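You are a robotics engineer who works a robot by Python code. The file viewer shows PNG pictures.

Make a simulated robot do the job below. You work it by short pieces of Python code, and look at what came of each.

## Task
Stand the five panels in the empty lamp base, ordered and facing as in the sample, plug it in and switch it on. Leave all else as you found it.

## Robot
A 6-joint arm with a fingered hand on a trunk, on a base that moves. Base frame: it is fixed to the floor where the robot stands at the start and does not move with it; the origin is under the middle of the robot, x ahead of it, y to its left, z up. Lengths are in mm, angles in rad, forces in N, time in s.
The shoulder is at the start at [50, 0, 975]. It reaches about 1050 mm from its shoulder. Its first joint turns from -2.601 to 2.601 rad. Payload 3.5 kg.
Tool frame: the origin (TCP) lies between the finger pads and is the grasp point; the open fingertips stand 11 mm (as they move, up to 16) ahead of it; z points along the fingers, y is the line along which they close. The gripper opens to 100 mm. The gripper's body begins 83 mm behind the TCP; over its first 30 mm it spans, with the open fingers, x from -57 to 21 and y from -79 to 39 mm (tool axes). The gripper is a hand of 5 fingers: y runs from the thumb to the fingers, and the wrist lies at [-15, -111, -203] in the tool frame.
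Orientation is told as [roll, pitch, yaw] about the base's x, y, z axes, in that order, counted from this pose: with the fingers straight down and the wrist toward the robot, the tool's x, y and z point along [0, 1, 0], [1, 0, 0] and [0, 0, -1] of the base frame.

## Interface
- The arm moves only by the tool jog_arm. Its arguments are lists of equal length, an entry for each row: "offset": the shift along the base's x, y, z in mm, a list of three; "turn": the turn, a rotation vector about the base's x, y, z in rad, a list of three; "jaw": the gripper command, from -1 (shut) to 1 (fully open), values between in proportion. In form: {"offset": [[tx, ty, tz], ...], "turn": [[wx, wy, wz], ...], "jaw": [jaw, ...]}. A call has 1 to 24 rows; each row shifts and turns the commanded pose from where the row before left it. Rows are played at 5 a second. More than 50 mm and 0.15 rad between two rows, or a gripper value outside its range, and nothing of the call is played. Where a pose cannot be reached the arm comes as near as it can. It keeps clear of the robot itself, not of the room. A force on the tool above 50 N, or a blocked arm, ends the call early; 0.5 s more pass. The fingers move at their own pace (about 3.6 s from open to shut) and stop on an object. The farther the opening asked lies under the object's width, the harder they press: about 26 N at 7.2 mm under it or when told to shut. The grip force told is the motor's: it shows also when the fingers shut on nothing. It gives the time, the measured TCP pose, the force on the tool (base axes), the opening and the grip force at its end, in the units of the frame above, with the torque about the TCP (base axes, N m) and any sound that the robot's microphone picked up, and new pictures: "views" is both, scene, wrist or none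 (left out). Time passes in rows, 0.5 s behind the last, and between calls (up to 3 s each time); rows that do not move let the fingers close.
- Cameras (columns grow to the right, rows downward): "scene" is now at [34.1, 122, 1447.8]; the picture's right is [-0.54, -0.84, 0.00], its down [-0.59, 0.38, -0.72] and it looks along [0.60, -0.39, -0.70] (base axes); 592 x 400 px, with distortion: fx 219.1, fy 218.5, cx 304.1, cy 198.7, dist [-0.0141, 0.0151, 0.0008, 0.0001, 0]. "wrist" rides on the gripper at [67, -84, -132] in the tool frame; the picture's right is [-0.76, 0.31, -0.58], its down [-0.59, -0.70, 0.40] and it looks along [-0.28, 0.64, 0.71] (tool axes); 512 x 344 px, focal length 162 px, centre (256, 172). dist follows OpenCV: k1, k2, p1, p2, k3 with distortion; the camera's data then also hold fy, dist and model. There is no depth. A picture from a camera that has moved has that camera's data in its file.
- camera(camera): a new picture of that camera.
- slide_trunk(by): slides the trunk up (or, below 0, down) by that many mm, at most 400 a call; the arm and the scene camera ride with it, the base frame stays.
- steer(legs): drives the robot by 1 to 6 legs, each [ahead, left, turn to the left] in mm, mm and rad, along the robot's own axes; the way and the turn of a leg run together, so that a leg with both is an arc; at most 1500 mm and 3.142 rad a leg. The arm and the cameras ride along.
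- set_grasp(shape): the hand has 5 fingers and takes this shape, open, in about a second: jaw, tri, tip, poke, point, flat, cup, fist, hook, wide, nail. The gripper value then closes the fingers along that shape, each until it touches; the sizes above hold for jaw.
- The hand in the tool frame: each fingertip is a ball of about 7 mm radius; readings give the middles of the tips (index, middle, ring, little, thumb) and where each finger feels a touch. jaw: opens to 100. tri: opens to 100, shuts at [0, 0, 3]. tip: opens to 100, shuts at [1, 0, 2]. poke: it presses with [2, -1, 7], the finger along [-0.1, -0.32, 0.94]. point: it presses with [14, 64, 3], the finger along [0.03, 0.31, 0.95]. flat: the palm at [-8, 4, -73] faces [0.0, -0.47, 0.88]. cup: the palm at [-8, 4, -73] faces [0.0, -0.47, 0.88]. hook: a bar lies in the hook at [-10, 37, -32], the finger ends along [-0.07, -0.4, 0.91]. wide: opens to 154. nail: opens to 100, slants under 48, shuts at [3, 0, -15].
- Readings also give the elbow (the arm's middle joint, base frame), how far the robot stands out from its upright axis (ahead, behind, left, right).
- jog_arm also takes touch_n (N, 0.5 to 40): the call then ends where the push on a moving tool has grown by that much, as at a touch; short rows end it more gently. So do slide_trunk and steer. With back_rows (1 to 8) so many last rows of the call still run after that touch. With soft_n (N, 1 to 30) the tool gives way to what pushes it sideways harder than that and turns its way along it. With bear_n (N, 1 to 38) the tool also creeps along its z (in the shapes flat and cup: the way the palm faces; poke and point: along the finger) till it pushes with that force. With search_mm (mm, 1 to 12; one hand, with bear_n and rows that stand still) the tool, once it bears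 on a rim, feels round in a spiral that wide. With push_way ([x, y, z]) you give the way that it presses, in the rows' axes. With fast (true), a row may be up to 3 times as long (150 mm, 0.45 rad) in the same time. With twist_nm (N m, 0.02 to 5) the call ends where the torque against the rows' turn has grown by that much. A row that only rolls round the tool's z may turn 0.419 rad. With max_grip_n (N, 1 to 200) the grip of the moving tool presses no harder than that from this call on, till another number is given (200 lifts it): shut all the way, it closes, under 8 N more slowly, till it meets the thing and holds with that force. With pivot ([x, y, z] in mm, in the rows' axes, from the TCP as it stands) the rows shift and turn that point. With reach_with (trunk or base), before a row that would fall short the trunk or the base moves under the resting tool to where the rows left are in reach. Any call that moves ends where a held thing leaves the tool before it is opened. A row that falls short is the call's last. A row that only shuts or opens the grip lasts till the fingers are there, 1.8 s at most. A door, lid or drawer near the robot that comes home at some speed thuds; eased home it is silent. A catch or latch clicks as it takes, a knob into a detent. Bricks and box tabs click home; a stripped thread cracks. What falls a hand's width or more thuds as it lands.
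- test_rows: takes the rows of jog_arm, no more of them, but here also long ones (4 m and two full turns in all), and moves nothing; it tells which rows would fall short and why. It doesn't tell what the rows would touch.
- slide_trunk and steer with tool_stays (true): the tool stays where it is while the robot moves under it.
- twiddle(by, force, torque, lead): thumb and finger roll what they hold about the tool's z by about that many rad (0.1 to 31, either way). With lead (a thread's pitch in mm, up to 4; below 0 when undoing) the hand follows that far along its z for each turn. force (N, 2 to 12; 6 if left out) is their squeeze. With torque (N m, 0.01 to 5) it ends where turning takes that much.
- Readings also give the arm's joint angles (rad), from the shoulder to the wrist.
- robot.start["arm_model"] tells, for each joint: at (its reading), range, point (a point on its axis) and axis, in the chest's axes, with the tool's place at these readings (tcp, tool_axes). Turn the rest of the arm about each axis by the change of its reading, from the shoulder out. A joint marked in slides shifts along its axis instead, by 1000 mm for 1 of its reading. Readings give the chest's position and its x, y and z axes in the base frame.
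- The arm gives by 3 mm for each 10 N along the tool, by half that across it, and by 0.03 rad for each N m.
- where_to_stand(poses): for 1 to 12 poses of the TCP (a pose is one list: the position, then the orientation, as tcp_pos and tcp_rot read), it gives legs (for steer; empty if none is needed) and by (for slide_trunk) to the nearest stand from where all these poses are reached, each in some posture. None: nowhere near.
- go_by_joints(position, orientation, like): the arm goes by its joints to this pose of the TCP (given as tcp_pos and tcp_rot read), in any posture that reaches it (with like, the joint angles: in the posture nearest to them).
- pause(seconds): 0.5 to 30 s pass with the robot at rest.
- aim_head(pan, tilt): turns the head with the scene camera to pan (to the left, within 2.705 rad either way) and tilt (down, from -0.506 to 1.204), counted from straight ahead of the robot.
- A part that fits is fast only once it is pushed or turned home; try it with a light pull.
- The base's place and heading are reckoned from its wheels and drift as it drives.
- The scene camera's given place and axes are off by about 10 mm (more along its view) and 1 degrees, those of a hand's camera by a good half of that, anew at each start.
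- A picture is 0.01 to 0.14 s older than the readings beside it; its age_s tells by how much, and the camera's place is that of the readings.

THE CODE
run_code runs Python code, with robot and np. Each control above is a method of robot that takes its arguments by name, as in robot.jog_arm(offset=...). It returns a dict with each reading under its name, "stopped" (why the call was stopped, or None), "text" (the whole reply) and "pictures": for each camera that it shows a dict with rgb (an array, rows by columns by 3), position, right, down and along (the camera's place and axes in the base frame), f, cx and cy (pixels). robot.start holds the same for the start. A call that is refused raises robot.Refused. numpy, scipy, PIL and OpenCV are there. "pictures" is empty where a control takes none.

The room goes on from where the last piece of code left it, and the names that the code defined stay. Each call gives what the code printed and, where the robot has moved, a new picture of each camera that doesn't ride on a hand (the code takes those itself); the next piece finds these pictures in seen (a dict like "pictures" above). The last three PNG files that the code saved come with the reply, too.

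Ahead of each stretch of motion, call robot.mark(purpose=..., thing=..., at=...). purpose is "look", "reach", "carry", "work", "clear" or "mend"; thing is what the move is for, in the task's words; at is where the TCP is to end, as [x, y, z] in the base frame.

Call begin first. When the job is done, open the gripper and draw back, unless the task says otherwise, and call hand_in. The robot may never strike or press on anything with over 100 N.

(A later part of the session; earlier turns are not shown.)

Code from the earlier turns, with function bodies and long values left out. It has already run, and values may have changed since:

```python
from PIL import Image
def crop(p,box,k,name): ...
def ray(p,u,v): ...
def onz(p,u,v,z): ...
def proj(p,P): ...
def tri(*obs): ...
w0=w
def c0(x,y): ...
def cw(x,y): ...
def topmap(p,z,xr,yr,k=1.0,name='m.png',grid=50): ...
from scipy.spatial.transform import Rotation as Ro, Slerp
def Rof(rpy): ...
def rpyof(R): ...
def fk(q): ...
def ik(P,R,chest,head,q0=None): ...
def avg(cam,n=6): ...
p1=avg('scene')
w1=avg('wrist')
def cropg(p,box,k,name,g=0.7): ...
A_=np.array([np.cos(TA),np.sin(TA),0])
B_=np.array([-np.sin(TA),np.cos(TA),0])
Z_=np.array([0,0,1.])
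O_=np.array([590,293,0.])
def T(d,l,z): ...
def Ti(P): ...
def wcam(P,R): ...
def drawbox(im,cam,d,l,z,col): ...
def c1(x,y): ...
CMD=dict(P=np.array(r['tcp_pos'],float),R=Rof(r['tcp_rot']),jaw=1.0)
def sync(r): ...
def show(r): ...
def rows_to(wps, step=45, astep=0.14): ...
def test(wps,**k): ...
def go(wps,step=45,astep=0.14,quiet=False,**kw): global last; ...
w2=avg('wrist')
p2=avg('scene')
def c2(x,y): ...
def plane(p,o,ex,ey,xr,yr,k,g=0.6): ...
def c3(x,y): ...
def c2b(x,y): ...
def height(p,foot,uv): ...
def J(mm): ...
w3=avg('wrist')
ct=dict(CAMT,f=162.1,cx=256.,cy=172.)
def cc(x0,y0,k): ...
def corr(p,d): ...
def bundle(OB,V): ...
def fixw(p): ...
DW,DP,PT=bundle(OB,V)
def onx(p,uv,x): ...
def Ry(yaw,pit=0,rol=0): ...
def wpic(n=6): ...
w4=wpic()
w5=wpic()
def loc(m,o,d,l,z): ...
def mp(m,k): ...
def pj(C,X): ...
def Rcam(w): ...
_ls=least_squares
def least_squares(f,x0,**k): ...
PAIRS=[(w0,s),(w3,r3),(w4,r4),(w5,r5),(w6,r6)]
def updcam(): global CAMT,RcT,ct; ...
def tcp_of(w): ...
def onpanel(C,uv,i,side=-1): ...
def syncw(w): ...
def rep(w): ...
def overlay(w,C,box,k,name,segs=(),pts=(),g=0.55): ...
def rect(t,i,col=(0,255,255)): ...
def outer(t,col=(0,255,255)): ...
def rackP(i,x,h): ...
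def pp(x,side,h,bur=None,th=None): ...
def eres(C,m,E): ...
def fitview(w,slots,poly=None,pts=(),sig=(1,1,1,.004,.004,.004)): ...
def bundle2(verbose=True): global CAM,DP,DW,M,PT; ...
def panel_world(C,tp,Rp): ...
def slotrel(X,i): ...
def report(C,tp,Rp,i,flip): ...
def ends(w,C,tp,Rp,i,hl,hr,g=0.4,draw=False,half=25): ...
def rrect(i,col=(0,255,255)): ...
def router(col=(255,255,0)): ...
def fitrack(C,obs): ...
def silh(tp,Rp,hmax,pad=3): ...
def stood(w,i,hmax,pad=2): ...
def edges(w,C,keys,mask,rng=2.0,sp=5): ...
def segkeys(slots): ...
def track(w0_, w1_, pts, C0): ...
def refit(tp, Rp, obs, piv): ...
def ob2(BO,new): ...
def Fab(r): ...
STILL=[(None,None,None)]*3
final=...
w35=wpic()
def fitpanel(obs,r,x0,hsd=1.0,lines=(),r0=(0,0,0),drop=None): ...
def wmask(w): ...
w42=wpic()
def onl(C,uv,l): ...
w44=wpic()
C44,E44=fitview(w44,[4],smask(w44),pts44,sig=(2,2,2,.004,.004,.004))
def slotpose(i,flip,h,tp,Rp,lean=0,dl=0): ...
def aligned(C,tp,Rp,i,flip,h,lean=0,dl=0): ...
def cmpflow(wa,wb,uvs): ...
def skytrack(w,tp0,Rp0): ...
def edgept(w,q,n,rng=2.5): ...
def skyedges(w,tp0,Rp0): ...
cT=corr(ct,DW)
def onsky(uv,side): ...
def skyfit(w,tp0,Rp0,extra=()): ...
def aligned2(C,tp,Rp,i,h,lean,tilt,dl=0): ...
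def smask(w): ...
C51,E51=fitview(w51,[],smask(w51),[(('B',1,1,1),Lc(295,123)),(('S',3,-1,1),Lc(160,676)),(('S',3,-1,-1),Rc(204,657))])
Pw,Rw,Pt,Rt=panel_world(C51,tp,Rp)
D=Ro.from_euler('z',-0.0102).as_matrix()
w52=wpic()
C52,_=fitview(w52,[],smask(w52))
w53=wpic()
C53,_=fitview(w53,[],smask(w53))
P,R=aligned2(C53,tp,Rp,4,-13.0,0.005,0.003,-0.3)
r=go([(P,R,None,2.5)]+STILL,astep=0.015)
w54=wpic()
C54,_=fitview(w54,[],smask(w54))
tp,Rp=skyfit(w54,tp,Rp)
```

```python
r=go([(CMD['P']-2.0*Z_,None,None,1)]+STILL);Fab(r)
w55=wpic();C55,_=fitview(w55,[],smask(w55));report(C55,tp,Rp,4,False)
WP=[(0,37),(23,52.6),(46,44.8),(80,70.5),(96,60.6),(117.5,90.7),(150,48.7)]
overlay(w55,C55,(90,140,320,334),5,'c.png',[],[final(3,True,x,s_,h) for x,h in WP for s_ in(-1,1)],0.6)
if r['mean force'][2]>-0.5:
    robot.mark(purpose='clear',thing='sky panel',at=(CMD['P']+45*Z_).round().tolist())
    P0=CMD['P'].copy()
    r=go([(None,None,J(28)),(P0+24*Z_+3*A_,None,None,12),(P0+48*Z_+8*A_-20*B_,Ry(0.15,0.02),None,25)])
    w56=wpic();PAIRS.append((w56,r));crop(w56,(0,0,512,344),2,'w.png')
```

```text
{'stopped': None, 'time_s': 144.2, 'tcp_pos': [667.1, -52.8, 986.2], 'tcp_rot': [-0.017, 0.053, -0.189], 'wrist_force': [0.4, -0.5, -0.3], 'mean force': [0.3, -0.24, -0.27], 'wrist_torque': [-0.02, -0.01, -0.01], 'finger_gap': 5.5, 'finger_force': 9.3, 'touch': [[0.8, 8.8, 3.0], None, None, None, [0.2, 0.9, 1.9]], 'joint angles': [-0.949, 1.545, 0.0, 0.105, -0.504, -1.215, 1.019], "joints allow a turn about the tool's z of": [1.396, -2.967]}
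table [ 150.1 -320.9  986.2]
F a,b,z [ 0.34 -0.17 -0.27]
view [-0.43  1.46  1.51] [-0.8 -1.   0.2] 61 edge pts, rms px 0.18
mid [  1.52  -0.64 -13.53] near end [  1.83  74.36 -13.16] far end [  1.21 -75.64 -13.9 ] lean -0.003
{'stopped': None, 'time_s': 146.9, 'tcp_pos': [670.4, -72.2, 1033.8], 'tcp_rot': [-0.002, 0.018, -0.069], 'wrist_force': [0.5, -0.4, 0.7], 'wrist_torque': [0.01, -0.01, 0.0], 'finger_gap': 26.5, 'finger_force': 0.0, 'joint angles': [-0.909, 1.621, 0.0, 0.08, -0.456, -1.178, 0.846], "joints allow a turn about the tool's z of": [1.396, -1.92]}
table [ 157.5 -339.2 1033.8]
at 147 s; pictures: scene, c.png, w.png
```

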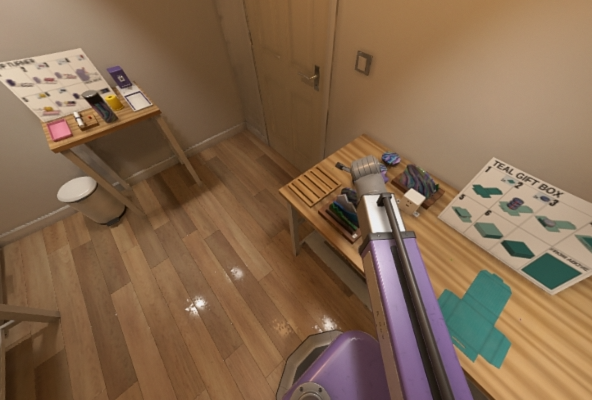

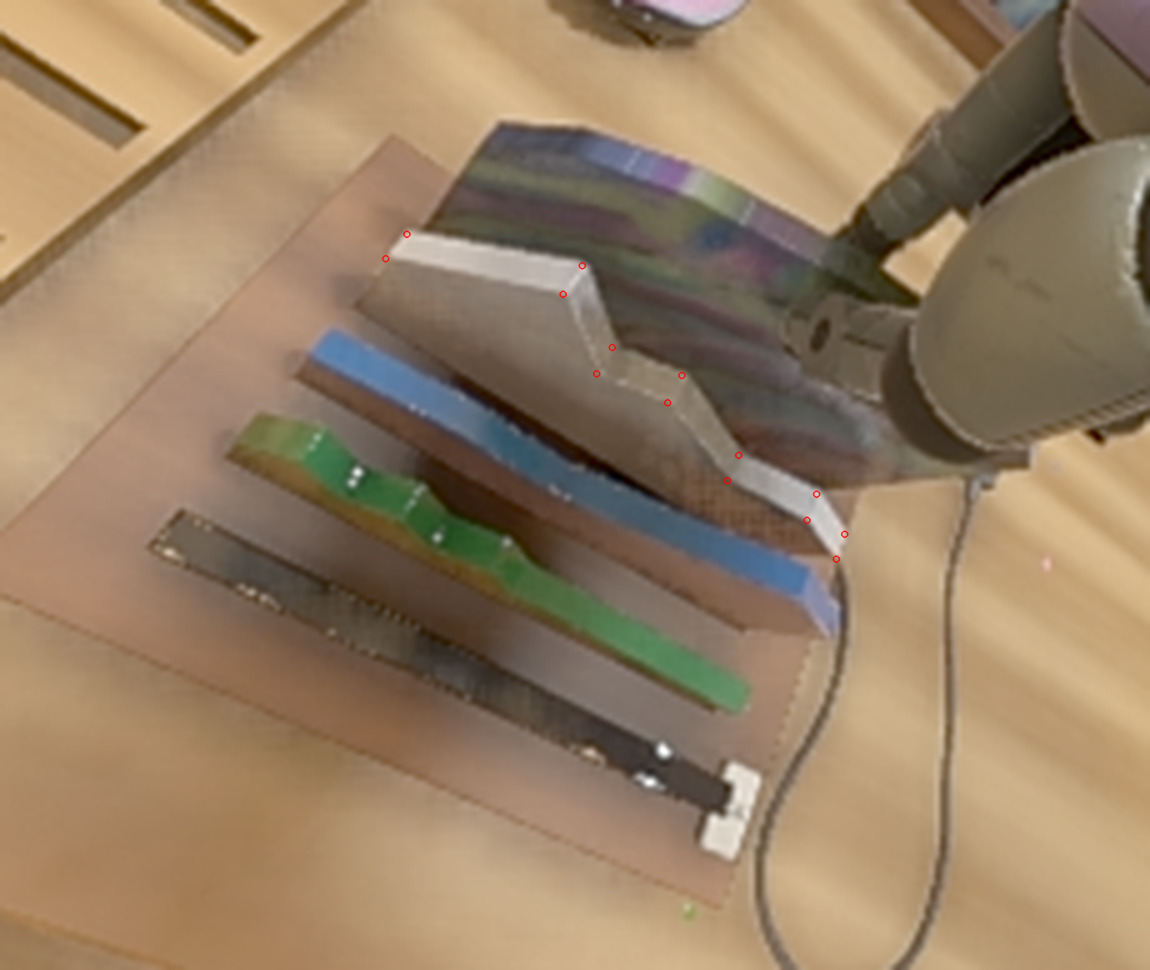

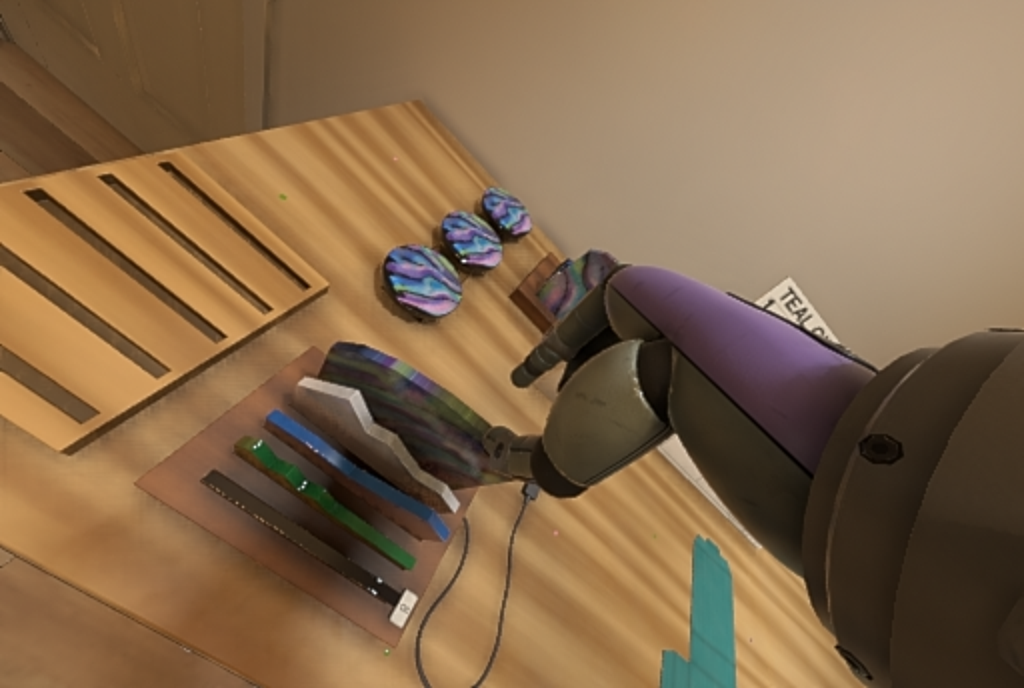

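```python
def tiles(items,half,k,name,g=0.6,ncol=3,segs=(),pts=()):
    ims=[];fs=[]
    for w,C,X in items:
        c=pj(C,X).round().astype(int);b=(c[0]-half,c[1]-half,c[0]+half,c[1]+half)
        overlay(w,C,b,k,'/tmp/t.png',segs,pts,g);ims.append(np.array(Image.open('/tmp/t.png')))
        i=len(fs);fs.append(cc(b[0]-(i%ncol)*2*half,b[1]-(i//ncol)*2*half,k))
    while len(ims)%ncol: ims.append(ims[0]*0)
    Image.fromarray(np.vstack([np.hstack(ims[i:i+ncol]) for i in range(0,len(ims),ncol)])).save(name);return fs
C35=corr(w35,DW);C42=corr(w42,DW)
C42,_=fitview(w42,[4],[stood(w42,3,90),stood(w42,2,70)],sig=(2,2,2,.003,.003,.003));C35,_=fitview(w35,[3,4],[stood(w35,2,70),stood(w35,1,50)],sig=(2,2,2,.003,.003,.003))
X=T(222,-484,846)
PV=[(w2,CAM['w2'],X),(w3,CAM['w3'],X),(w4,CAM['w4'],X),(w35,C35,X),(w42,C42,X),(w44,C44,X)]
fp=tiles(PV,16,12,'a.png')
X=T(338,-460,890)
SV=[(w5,CAM['w5'],X),(w42,C42,X),(w1,CAM['w1'],X),(w4,CAM['w4'],X),(p2,CAM['p2'],X),(w0,corr(w0,DW),X)]
fs_=tiles(SV,25,8,'b.png')
```

```text
view [-0.31  0.45 -0.74] [-0.8  0.4 -0.6] 52 edge pts, rms px 0.23
view [-0.15 -0.51  0.14] [-0.8  0.6  0.5] 78 edge pts, rms px 0.14
at 147 s; pictures: a.png, t.png, b.png
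```

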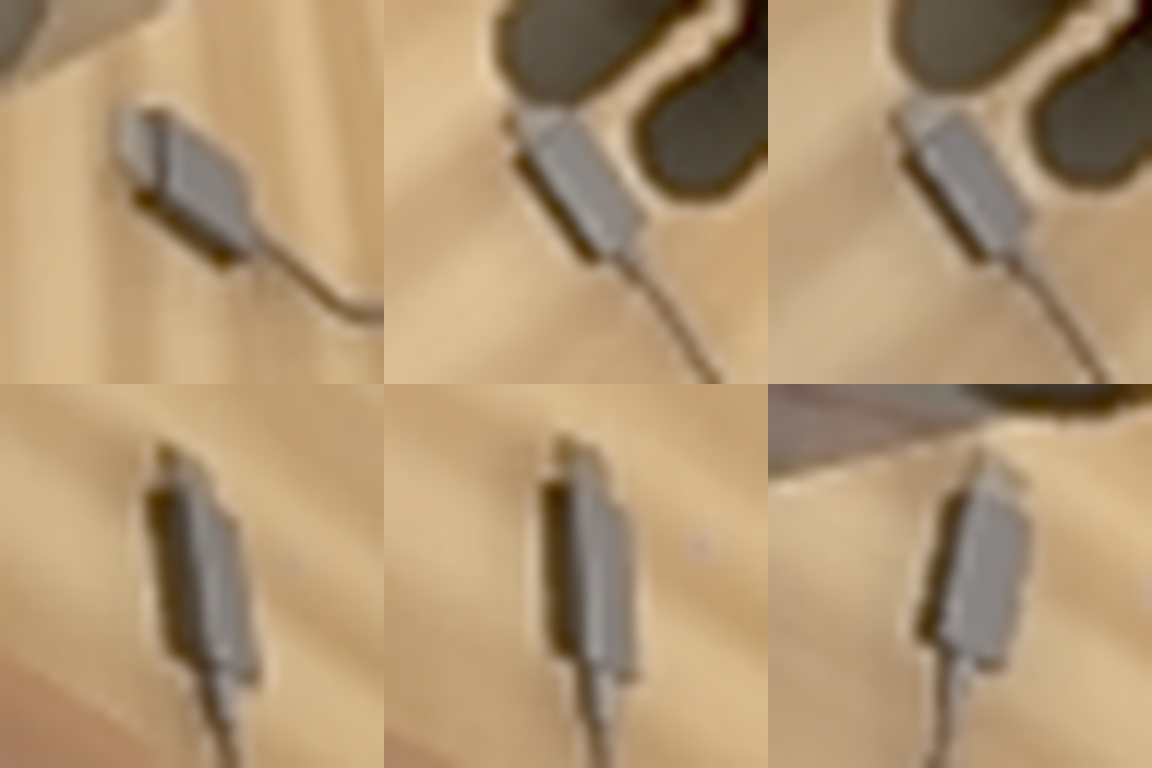

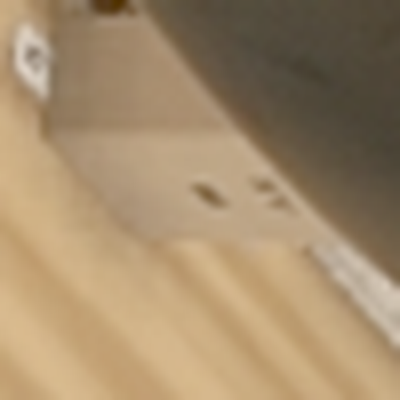

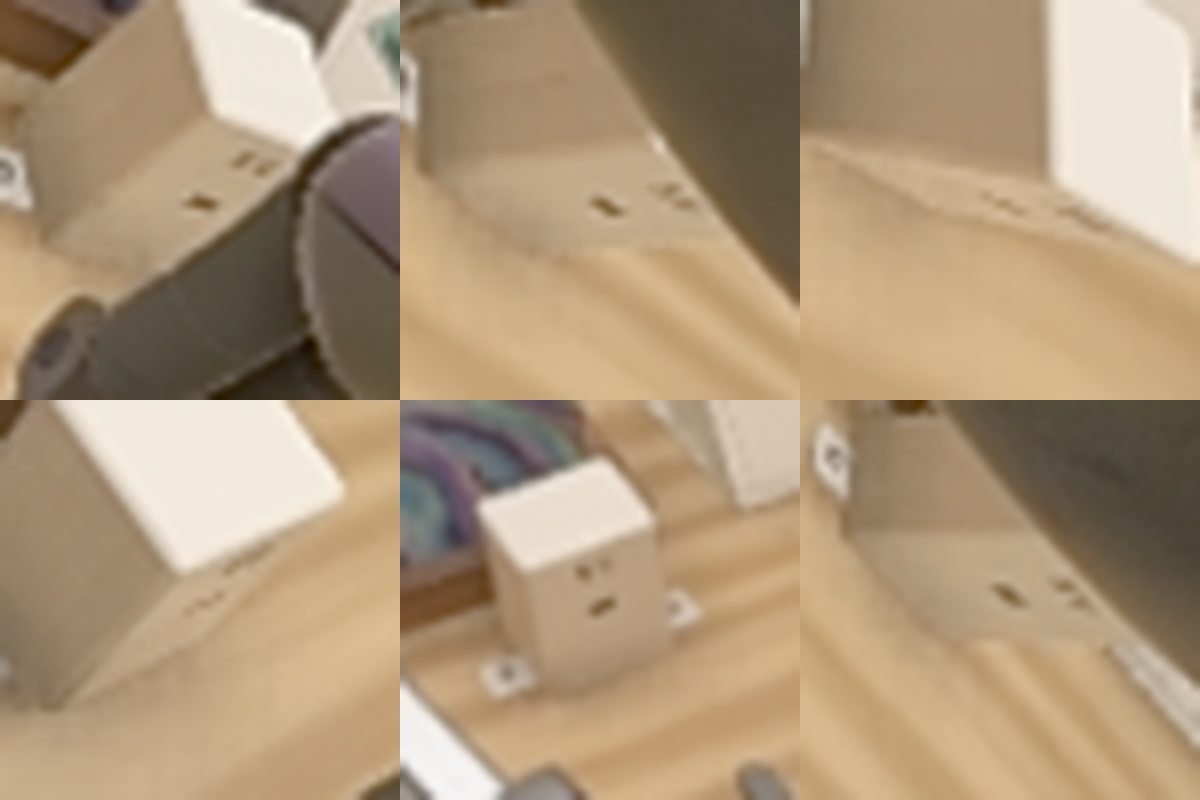

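```python
PO=[(0,(1,-1,1),(166,110)),(0,(1,1,1),(163,186)),(0,(-1,1,1),(250,255)),(0,(-1,-1,1),(245,178)),(0,(1,1,0),(131,203)),(0,(-1,1,0),(226,272)),
(5,(1,1,1),(966,485)),(5,(1,-1,1),(1033,520)),(5,(-1,-1,1),(1004,675)),(5,(-1,1,1),(937,643)),(5,(-1,1,0),(913,638)),(5,(1,1,0),(945,497)),
(3,(1,1,0),(143,490)),(3,(1,1,1),(185,487)),(3,(1,-1,1),(238,520)),(3,(-1,-1,1),(262,690)),(3,(-1,1,1),(205,657)),(3,(-1,1,0),(163,650)),
(2,(1,1,1),(918,143)),(2,(1,-1,1),(962,110)),(2,(-1,-1,1),(1035,220)),(2,(-1,1,1),(992,255)),(2,(-1,1,0),(977,268)),(2,(1,1,0),(897,155))]
def plugpt(v,k): return loc(dict(pd=v[0],pl=v[1],py=v[2]),'p',k[0]*v[3]/2,k[1]*v[4]/2,v[6]+k[2]*v[5])
o=_ls(lambda v:np.r_[np.ravel([pj(PV[i][1],plugpt(v,k))-fp[i](*uv) for i,k,uv in PO]),(v[6]-842)*0.3],[222,-484,0,34,17,10,842]);PG=o.x;print(PG,o.fun.round(1))
print('tip',Ti(onz(C44,*fp[5](985,447),849)),Ti(onz(C44,*fp[5](1030,478),849)),Ti(onz(CAM['w2'],*fp[0](125,103),849)),Ti(onz(CAM['w2'],*fp[0](120,160),849)))
so=[(0,(202,203)),(1,(608,207)),(2,(1003,204)),(3,(205,604)),(4,(602,607))]
X,e=tri(*[(SV[i][1],*fs_[i](*uv)) for i,uv in so]);print('socket',Ti(X),e)
X,e=tri(*[(SV[i][1],*fs_[i](*uv)) for i,uv in [(0,(212,113)),(2,(1052,181)),(3,(179,575)),(4,(524,575))]]);print('top FL',Ti(X),e)
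for n in('soBL','soBR','soFR','soFL','tab1'): print(n,Ti(PT[n]))
C56,_=fitview(w56,[],[stood(w56,4,130),stood(w56,3,90),stood(w56,2,60)])
print('cord',[Ti(onz(C56,*cw(*u),843.5))[:2].tolist() for u in[(527,500),(512,540),(508,590),(497,650),(470,688),(425,688),(418,640),(440,595),(463,560),(465,520)]])
```

```text
[ 222.885 -485.736   -0.001   28.658   15.968    8.066  841.051] [-0.5 -0.3  0.2  0.2  0.4  0.3  0.1 -0.2  0.2  0.1 -0.3  0.1  0.8  0.3
  0.1  0.5 -0.2 -0.   0.3 -0.5  0.   0.1  0.3 -0.4  0.1 -0.2 -0.   0.
 -0.6 -0.1 -0.4 -0.1  0.3 -0.   0.3  0.4 -0.1  0.2 -0.1 -0.   0.1 -0.1
  0.2  0.2 -0.4 -0.  -0.1  0.2 -0.3]
tip [ 245.7 -477.8  849. ] [ 245.4 -490.4  849. ] [ 248.8 -488.7  849. ] [ 251.5 -476.3  849. ]
socket [ 336.7 -457.1  891.8] [0.6, 0.6, 0.7, 0.3, 0.8]
top FL [ 337.7 -423.8  927.6] [0.5, 0.3, 0.2, 0.1]
soBL [ 395.2 -422.7  929.1]
soBR [ 396.  -490.1  930.9]
soFR [ 338.8 -490.2  930.9]
soFL [ 337.7 -424.9  927.5]
tab1 [ 379.4 -401.9  841.8]
view [-0.01  0.63  1.19] [-2.3  3.5  0.9] 53 edge pts, rms px 0.15
cord [[205.3, -486.8], [161.5, -488.7], [123.1, -506.1], [80.5, -517.9], [50.1, -505.6], [35.9, -467.2], [56.5, -443.3], [88.4, -442.8], [120.0, -447.8], [148.2, -430.4]]
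at 147 s; pictures: none, as the robot has not moved
```

```python
def wristcircles(P,R,rs):
    W=P+R@[-15,-111,-203];ax=R@[0,0.602,0.798];e1=R@[1.,0,0];e2=np.cross(ax,e1);sg=[]
    for s_,rad in rs:
        c=[W+ax*s_+rad*(np.cos(t)*e1+np.sin(t)*e2) for t in np.linspace(0,2*np.pi,25)];sg+=[(c[i],c[i+1]) for i in range(24)]
    return W,sg
P2w,R2w=tcp_of(w2);W,sg=wristcircles(P2w,R2w,[(40,30),(70,30),(95,30)])
u=pj(CAM['p2'],W).astype(int);overlay(p2,CAM['p2'],(u[0]-30,u[1]-30,u[0]+95,u[1]+50),9,'a.png',sg,[W,P2w],0.6)
P0w,R0w=tcp_of(w1);W,sg=wristcircles(P0w,R0w,[(40,30),(70,30),(95,30)])
S=np.array([229,-29,975.]);ad=(W-S)/np.linalg.norm(W-S);j5=np.cross(ad,R0w@[0,0.602,0.798]);j5/=np.linalg.norm(j5);e2=np.cross(j5,ad)
for h in(-35,35):
    c=[W+j5*h+35*(np.cos(t)*ad+np.sin(t)*e2) for t in np.linspace(0,2*np.pi,25)];sg+=[(c[i],c[i+1],(255,255,0)) for i in range(24)]
u=pj(CAM['p2'],W).astype(int);overlay(p1,CAM['p2'],(u[0]-55,u[1]-35,u[0]+70,u[1]+65),9,'b.png',sg,[W],0.6)
W,sg=wristcircles(np.zeros(3),np.eye(3),[(70,30),(95,30)])
overlay(w56,cT,(256,100,512,344),3,'c.png',[s_ for s_ in sg if min((s_[0]-cT['position'])@cT['along'],(s_[1]-cT['position'])@cT['along'])>8],[],0.5)
```

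```text
at 147 s; pictures: a.png, b.png, c.png
```

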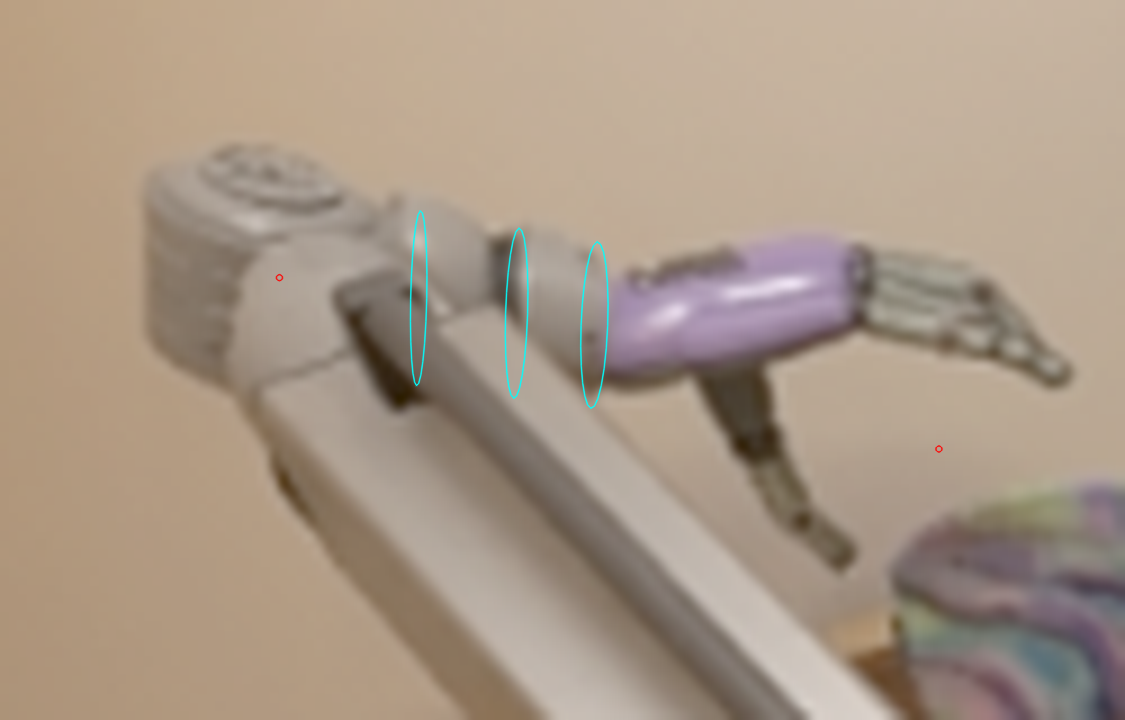

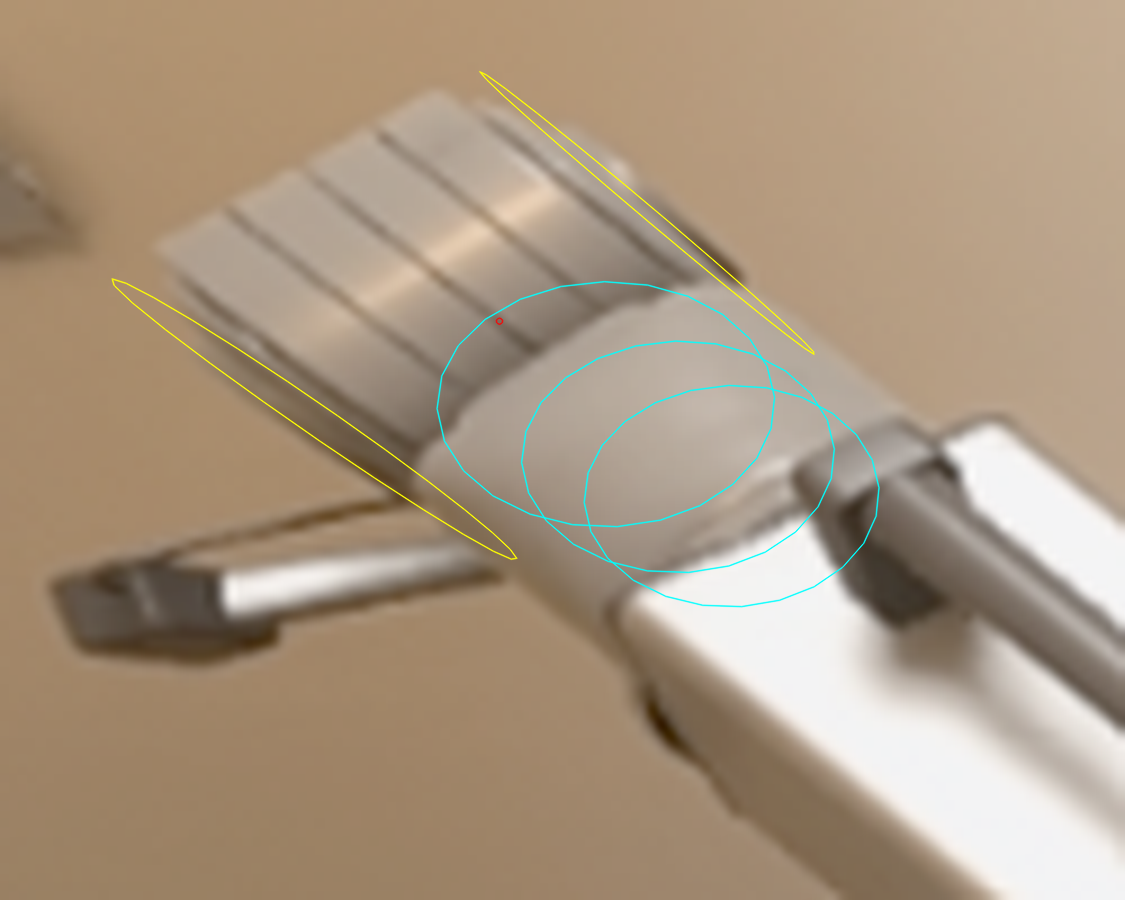

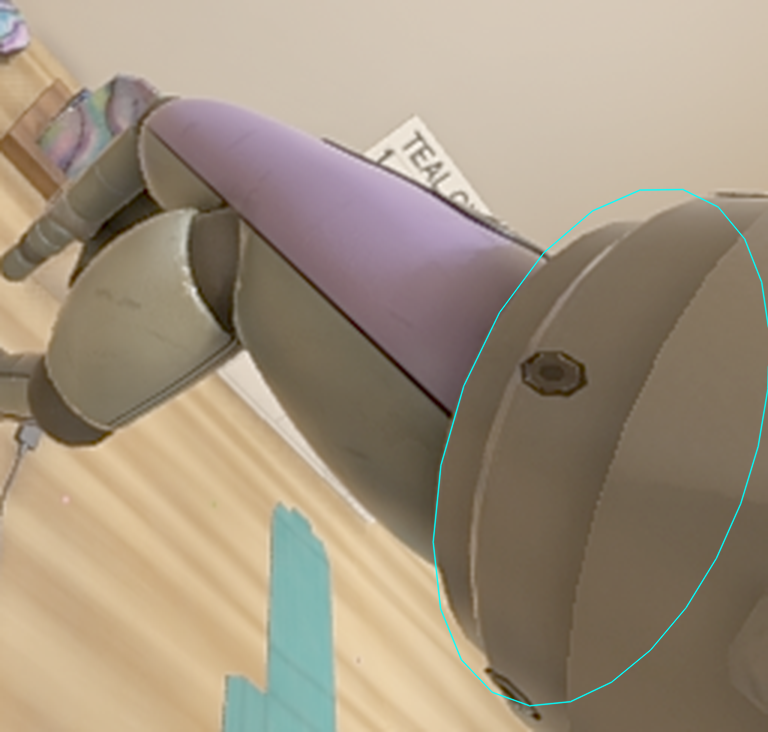

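```python
RP=Ry(-np.pi/2)
G=T(216,-485.7,838)
wps=[(T(215,-465,1015),Ry(-0.95),J(27),20),(T(224,-486,935),RP,None,18),(T(220,-486,885),None,None,17)]
test(wps)
robot.mark(purpose='reach',thing='plug',at=G.round().tolist())
r=robot.set_grasp(shape='nail');print(r['fingertips'])
r=go(wps+STILL[:2],astep=0.12);print(r['fingertips'])
w57=wpic();rep(w57);PAIRS.append((w57,r));r57=r;updcam();cT=corr(ct,DW)
crop(w57,(0,0,512,344),2,'w.png')
C57=corr(w57,DW);P,R=tcp_of(w57)
overlay(w57,C57,(200,150,310,260),9,'a.png',[],[P+R@t for t in r['fingertips']]+[plugpt(PG,(a,b,1)) for a in(-1,1) for b in(-1,1)],0.6)
u=pj(C57,T(350,-457,900)).astype(int);print(u);overlay(w57,C57,(u[0]-75,u[1]-65,u[0]+75,u[1]+65),7,'b.png',[],[T(336.7,-457.1,891.8)],0.8);s57=cc(u[0]-75,u[1]-65,7)
```

```text
16 rows: every row is in reach
fingertips at the last pose, as now bent (base frame): [[693.0, -251.0, 878.0], [692.0, -217.0, 914.0], [678.0, -210.0, 923.0], [669.0, -208.0, 931.0], [702.0, -209.0, 879.0]]
[[1.4, 55.4, 0.1], [-7.8, -12.5, -31.8], [-24.6, -15.8, -40.9], [-33.3, -15.9, -48.8], [0.3, -56.5, 3.5]]
{'stopped': None, 'time_s': 152.1, 'tcp_pos': [700.3, -231.0, 882.0], 'tcp_rot': [0.0, -0.002, -1.787], 'wrist_force': [-0.8, 0.1, 0.1], 'mean force': [0.08, 0.08, -0.55], 'wrist_torque': [0.0, 0.0, 0.0], 'finger_gap': 27.4, 'finger_force': 0.1, 'joint angles': [-0.719, 1.382, 0.0, 0.19, -0.483, -1.813, 2.281], "joints allow a turn about the tool's z of": [0.524, -4.887]}
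table [ 221.  -487.7  882. ]
[[2.5, 21.0, -14.0], [-7.8, -12.5, -31.8], [-21.9, -16.9, -42.0], [-33.3, -15.9, -48.8], [2.4, -21.0, -15.2]]
tcp [ 220.1 -488.8  882.3] rpy [0.0002, -0.0003, -1.57]
[108 126]
at 152 s; pictures: scene, w.png, a.png, b.png
```

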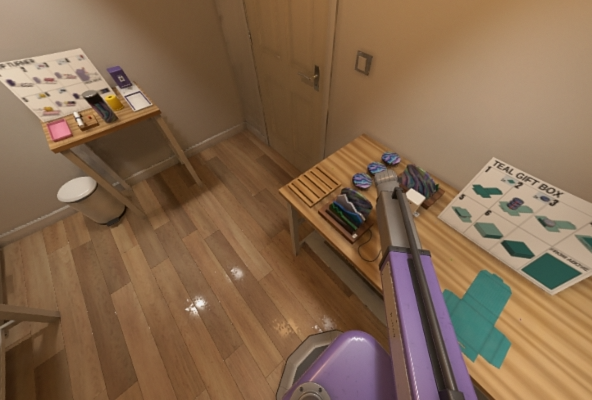

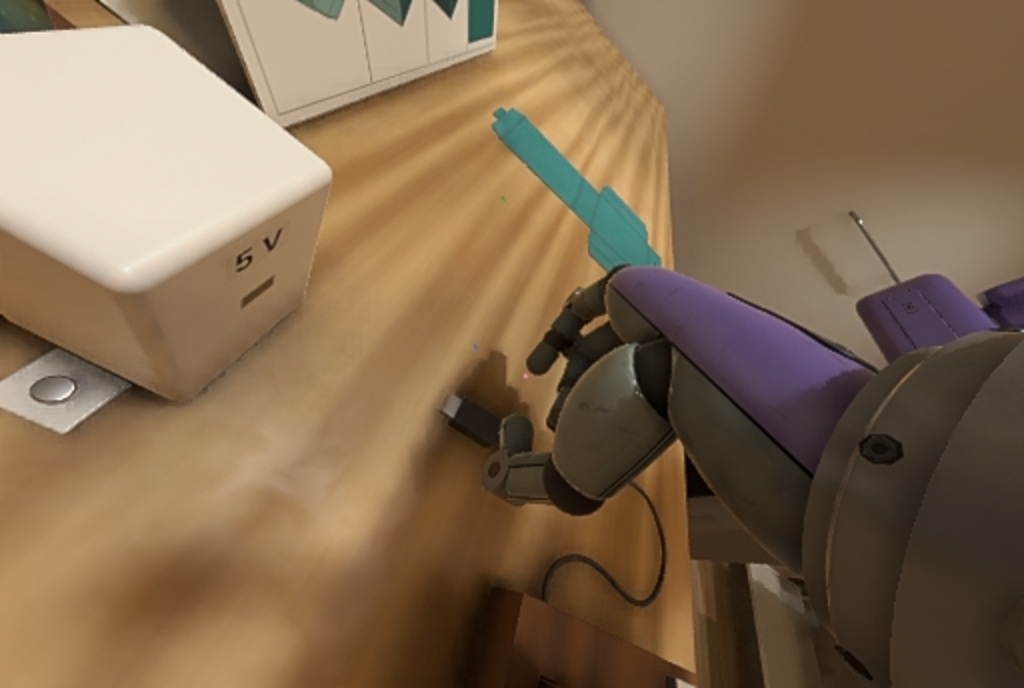

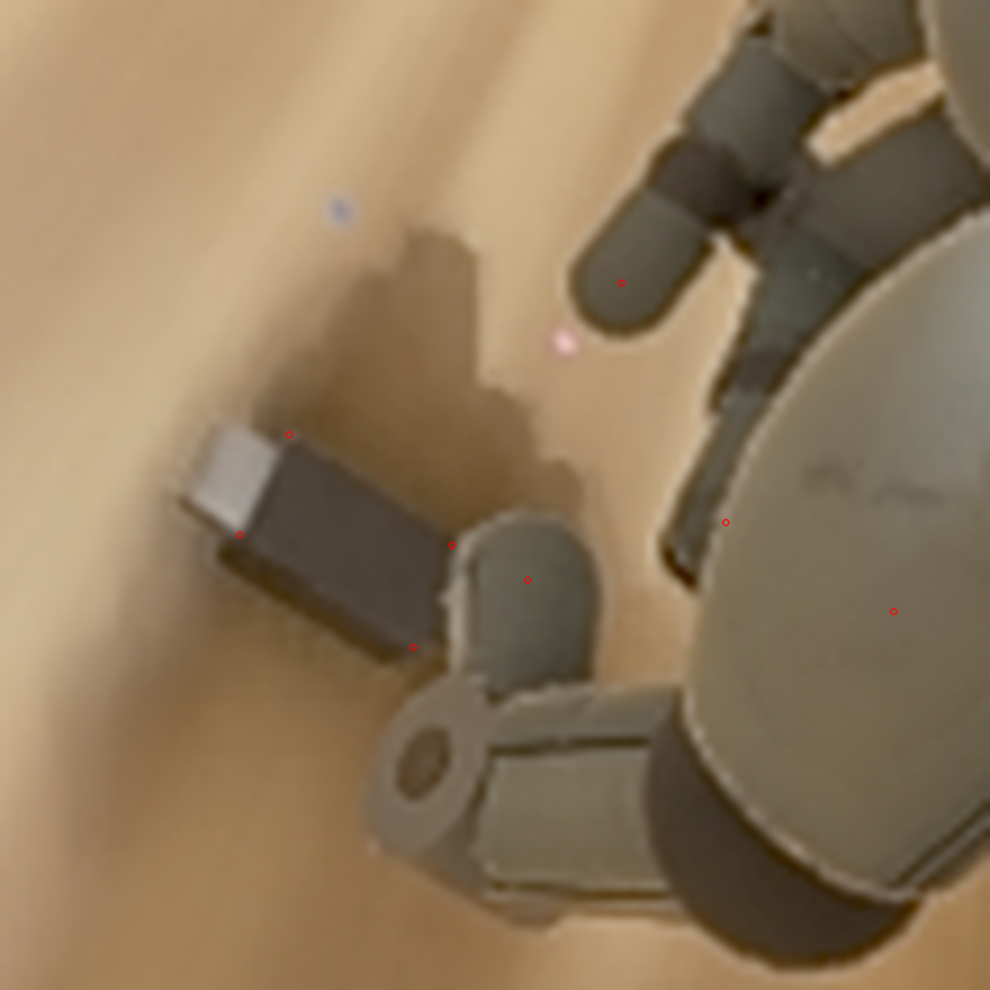

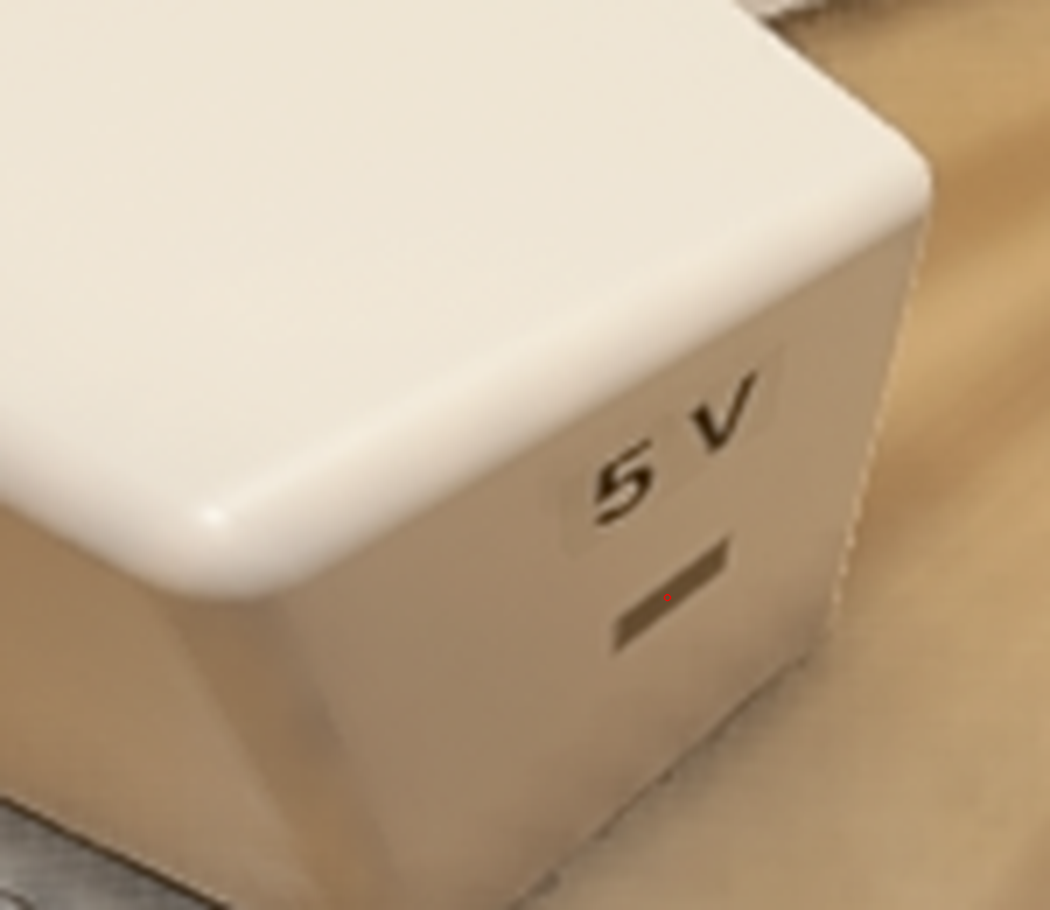

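```python
q9=cc(200,150,9)
def ond(C,uv,dp):
    o,d=ray(C,*uv);return Ti(o+d*(dp-(o-O_)@A_)/(d@A_))
SC57=[s57(*u) for u in[(614,622),(729,534),(727,570),(612,658)]]
print('socket',[ond(C57,u,336.7).tolist() for u in SC57])
print('plug',[Ti(onz(C57,*q9(*u),z)).tolist() for u,z in[((289,437),849.5),((240,540),849.5),((408,655),849.5),((212,552),841.5),((228,420),847.7),((187,495),847.7)]])
print('thumb IP',[onx(cT,q9(455,785),x) for x in(0,3,6)])
d=CMD['P']-tcp_of(w57)[0];print(d)
G=T(217.5,-485.5,834)+d*[1,1,0]*0.8
r=go([(G+14*Z_,None,None,12)]+STILL[:2]);Fab(r)
w58=wpic();rep(w58);PAIRS.append((w58,r))
C58=corr(w58,DW);P,R=tcp_of(w58)
overlay(w58,C58,(200,150,310,260),9,'a.png',[],[P+R@t for t in r['fingertips']]+[plugpt(PG,(a,b,1)) for a in(-1,1) for b in(-1,1)],0.6)
cropg(avg('scene'),(310,150,430,260),8,'b.png')
```

```text
socket [[336.7, -450.7, 894.6], [336.7, -464.9, 895.6], [336.7, -465.1, 888.3], [336.7, -450.4, 887.9]]
plug [[237.3, -493.2, 849.5], [237.0, -477.0, 849.5], [209.1, -476.2, 849.5], [237.3, -477.3, 841.5], [245.4, -491.2, 847.7], [245.5, -479.1, 847.7]]
thumb IP [array([  0. , -41.1, -10.1]), array([  3. , -43.3, -15.5]), array([  6. , -45.4, -21. ])]
[0.66  2.501 2.554]
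{'stopped': None, 'time_s': 153.5, 'tcp_pos': [697.1, -228.9, 845.3], 'tcp_rot': [0.0, -0.002, -1.787], 'wrist_force': [0.1, -0.5, 0.1], 'mean force': [0.17, -0.02, -0.11], 'wrist_torque': [-0.04, 0.02, -0.01], 'finger_gap': 27.4, 'finger_force': 0.1, 'joint angles': [-0.726, 1.328, 0.0, 0.197, -0.476, -1.77, 2.311], "joints allow a turn about the tool's z of": [0.698, -5.061]}
table [ 217.4 -486.4  845.3]
F a,b,z [ 0.17  0.02 -0.11]
tcp [ 216.4 -486.9  844.7] rpy [0.0013, -0.0038, -1.5693]
at 154 s; pictures: scene, a.png, b.png
```

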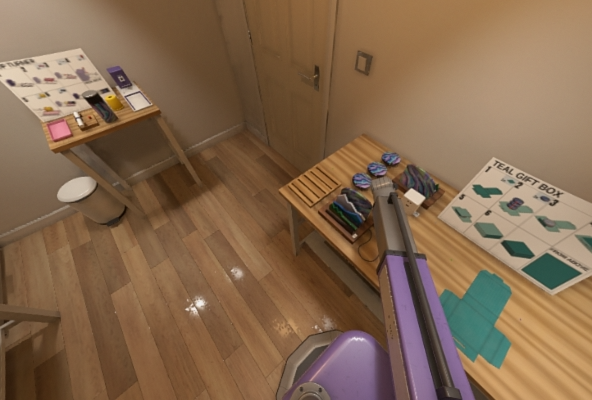

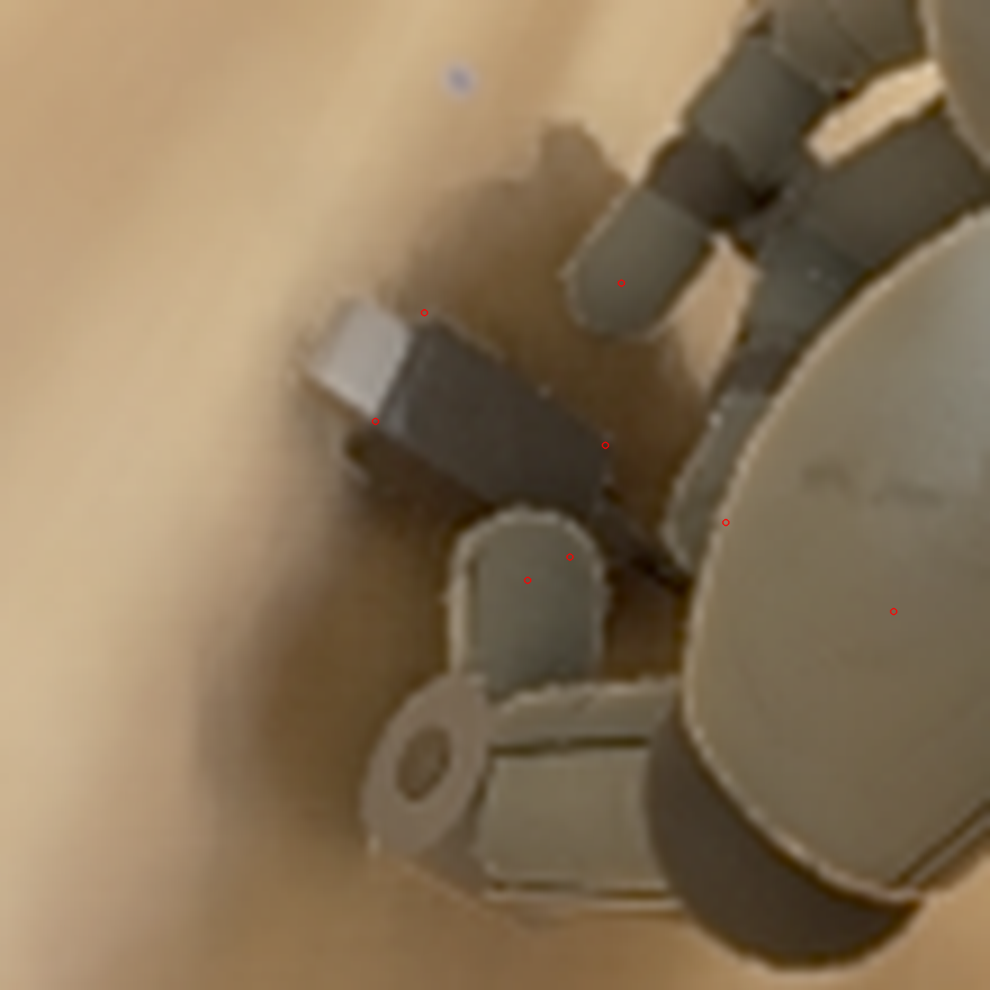

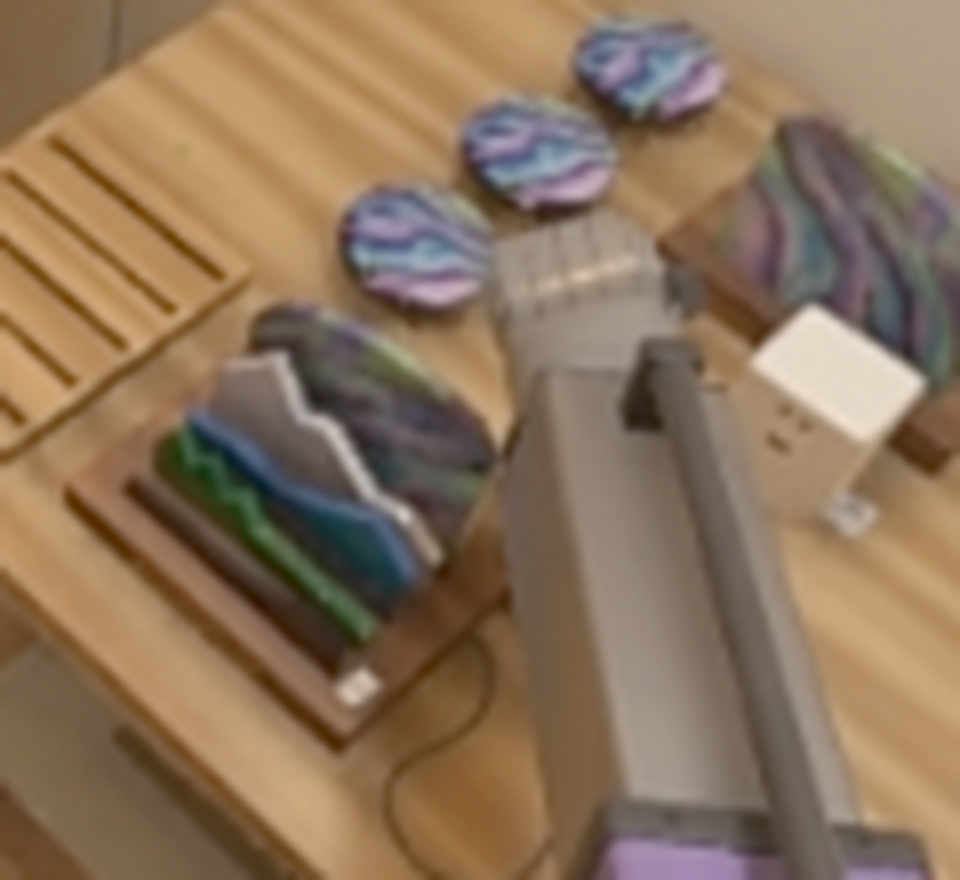

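```python
r=go([(CMD['P']+1.0*B_+0.5*A_-6*Z_,None,None,3)],quiet=True)
r=go([(None,None,None)]*6,bear_n=3);Fab(r);print(r['fingertips'])
w59=wpic();rep(w59);PAIRS.append((w59,r))
C59=corr(w59,DW);P,R=tcp_of(w59)
overlay(w59,C59,(200,150,310,260),9,'a.png',[],[P+R@t for t in r['fingertips']]+[plugpt(PG,(a,b,1)) for a in(-1,1) for b in(-1,1)],0.6)
crop(w59,(0,0,512,344),2,'w.png')
```

```text
{'stopped': None, 'time_s': 156.0, 'tcp_pos': [696.1, -226.5, 834.2], 'tcp_rot': [0.001, -0.002, -1.787], 'wrist_force': [-0.6, -0.3, 1.8], 'mean force': [0.08, -0.08, 0.37], 'wrist_torque': [-0.04, -0.01, -0.04], 'finger_gap': 27.6, 'finger_force': 0.0, 'touch': [[6.3, 20.8, -5.7], None, None, None, None], 'joint angles': [-0.726, 1.312, 0.0, 0.201, -0.475, -1.756, 2.32], "joints allow a turn about the tool's z of": [0.698, -5.061]}
table [ 215.9 -484.3  834.2]
F a,b,z [ 0.1  -0.06  0.37]
[[2.8, 20.4, -15.3], [-7.8, -12.5, -31.8], [-21.9, -16.9, -42.0], [-33.3, -15.9, -48.8], [2.4, -21.0, -15.2]]
tcp [ 216.1 -485.   833.9] rpy [0.0014, -0.0014, -1.568]
at 156 s; pictures: scene, a.png, w.png
```

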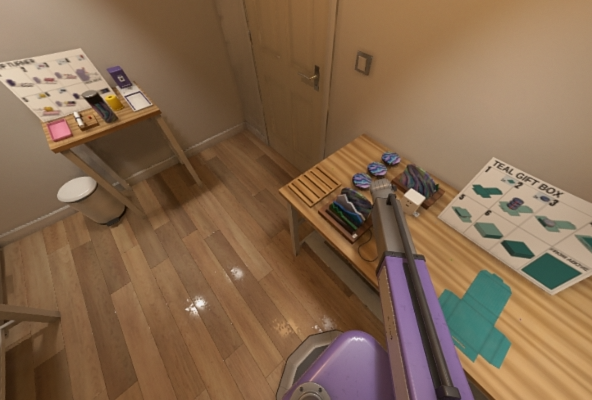

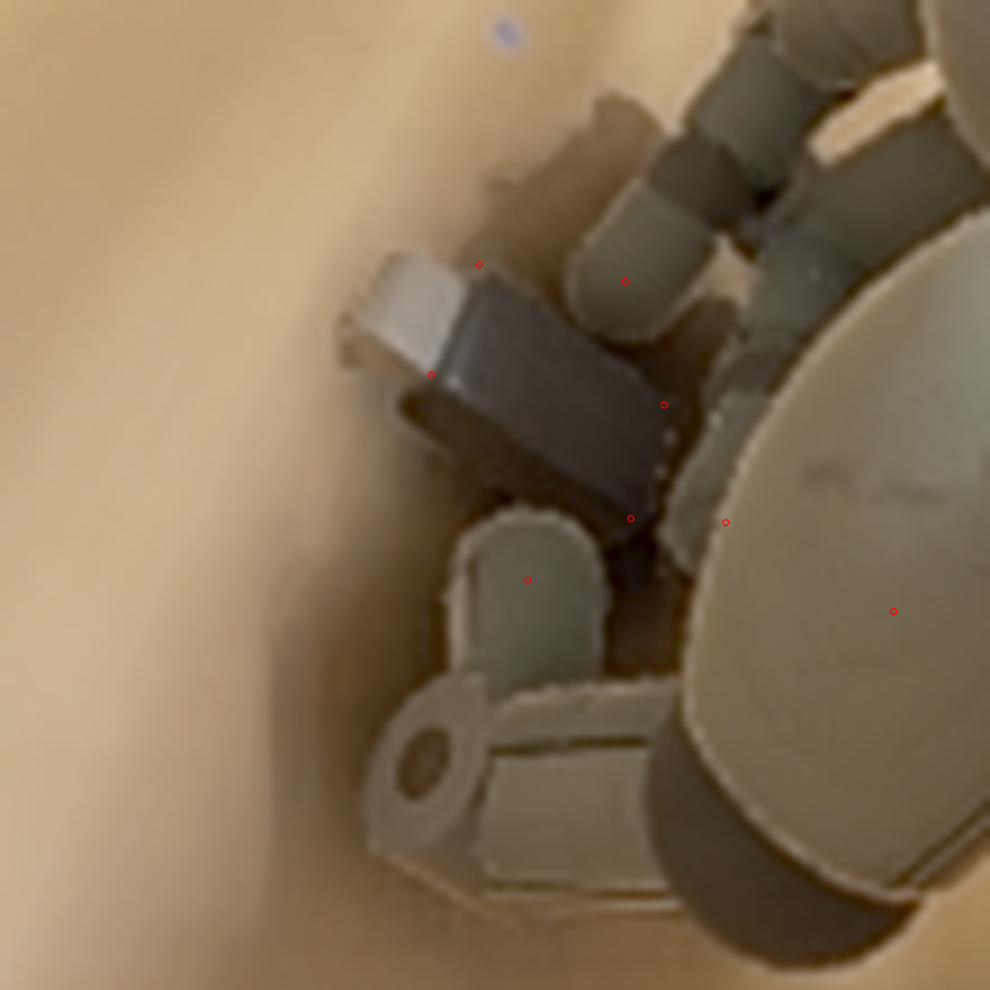

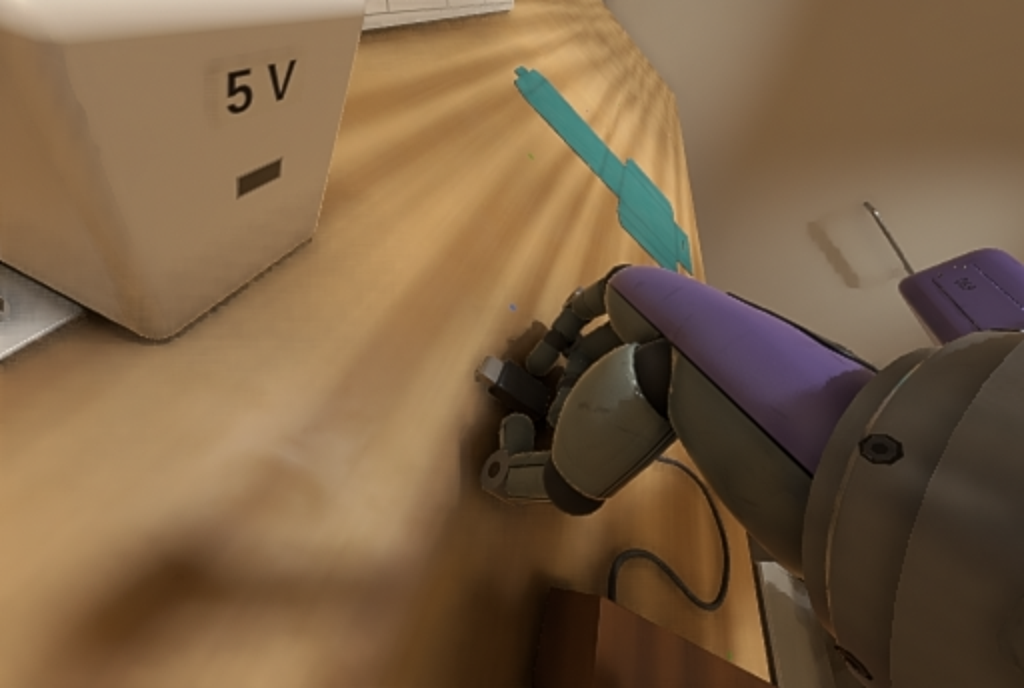

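```python
r=go([(None,None,None)]*3+[(None,None,-1)]*6,bear_n=3,max_grip_n=5);Fab(r);print(r['fingertips'])
w60=wpic();rep(w60);PAIRS.append((w60,r));r60=r
C60=corr(w60,DW);P,R=tcp_of(w60)
overlay(w60,C60,(220,160,300,240),12,'a.png',[],[P+R@t for t in r['touch'] if t],0.5)
```

```text
{'stopped': None, 'time_s': 158.8, 'tcp_pos': [696.6, -226.5, 832.3], 'tcp_rot': [0.001, -0.002, -1.787], 'wrist_force': [0.8, 0.8, 4.1], 'mean force': [0.26, 0.1, 2.81], 'wrist_torque': [0.02, -0.01, -0.03], 'finger_gap': 12.8, 'finger_force': 5.2, 'touch': [[4.3, 9.4, -12.3], None, None, None, [2.1, -9.5, -12.6]], 'joint angles': [-0.728, 1.312, 0.0, 0.201, -0.475, -1.756, 2.321], "joints allow a turn about the tool's z of": [0.698, -5.061]}
table [ 216.4 -484.1  832.3]
F a,b,z [0.23 0.15 2.81]
[[5.0, 13.5, -15.2], [-7.8, -15.4, -44.9], [-22.6, -19.5, -51.9], [-31.5, -18.0, -59.7], [3.0, -15.3, -14.7]]
tcp [ 216.7 -484.   833.4] rpy [0.0013, -0.0017, -1.568]
at 159 s; pictures: scene, a.png
```

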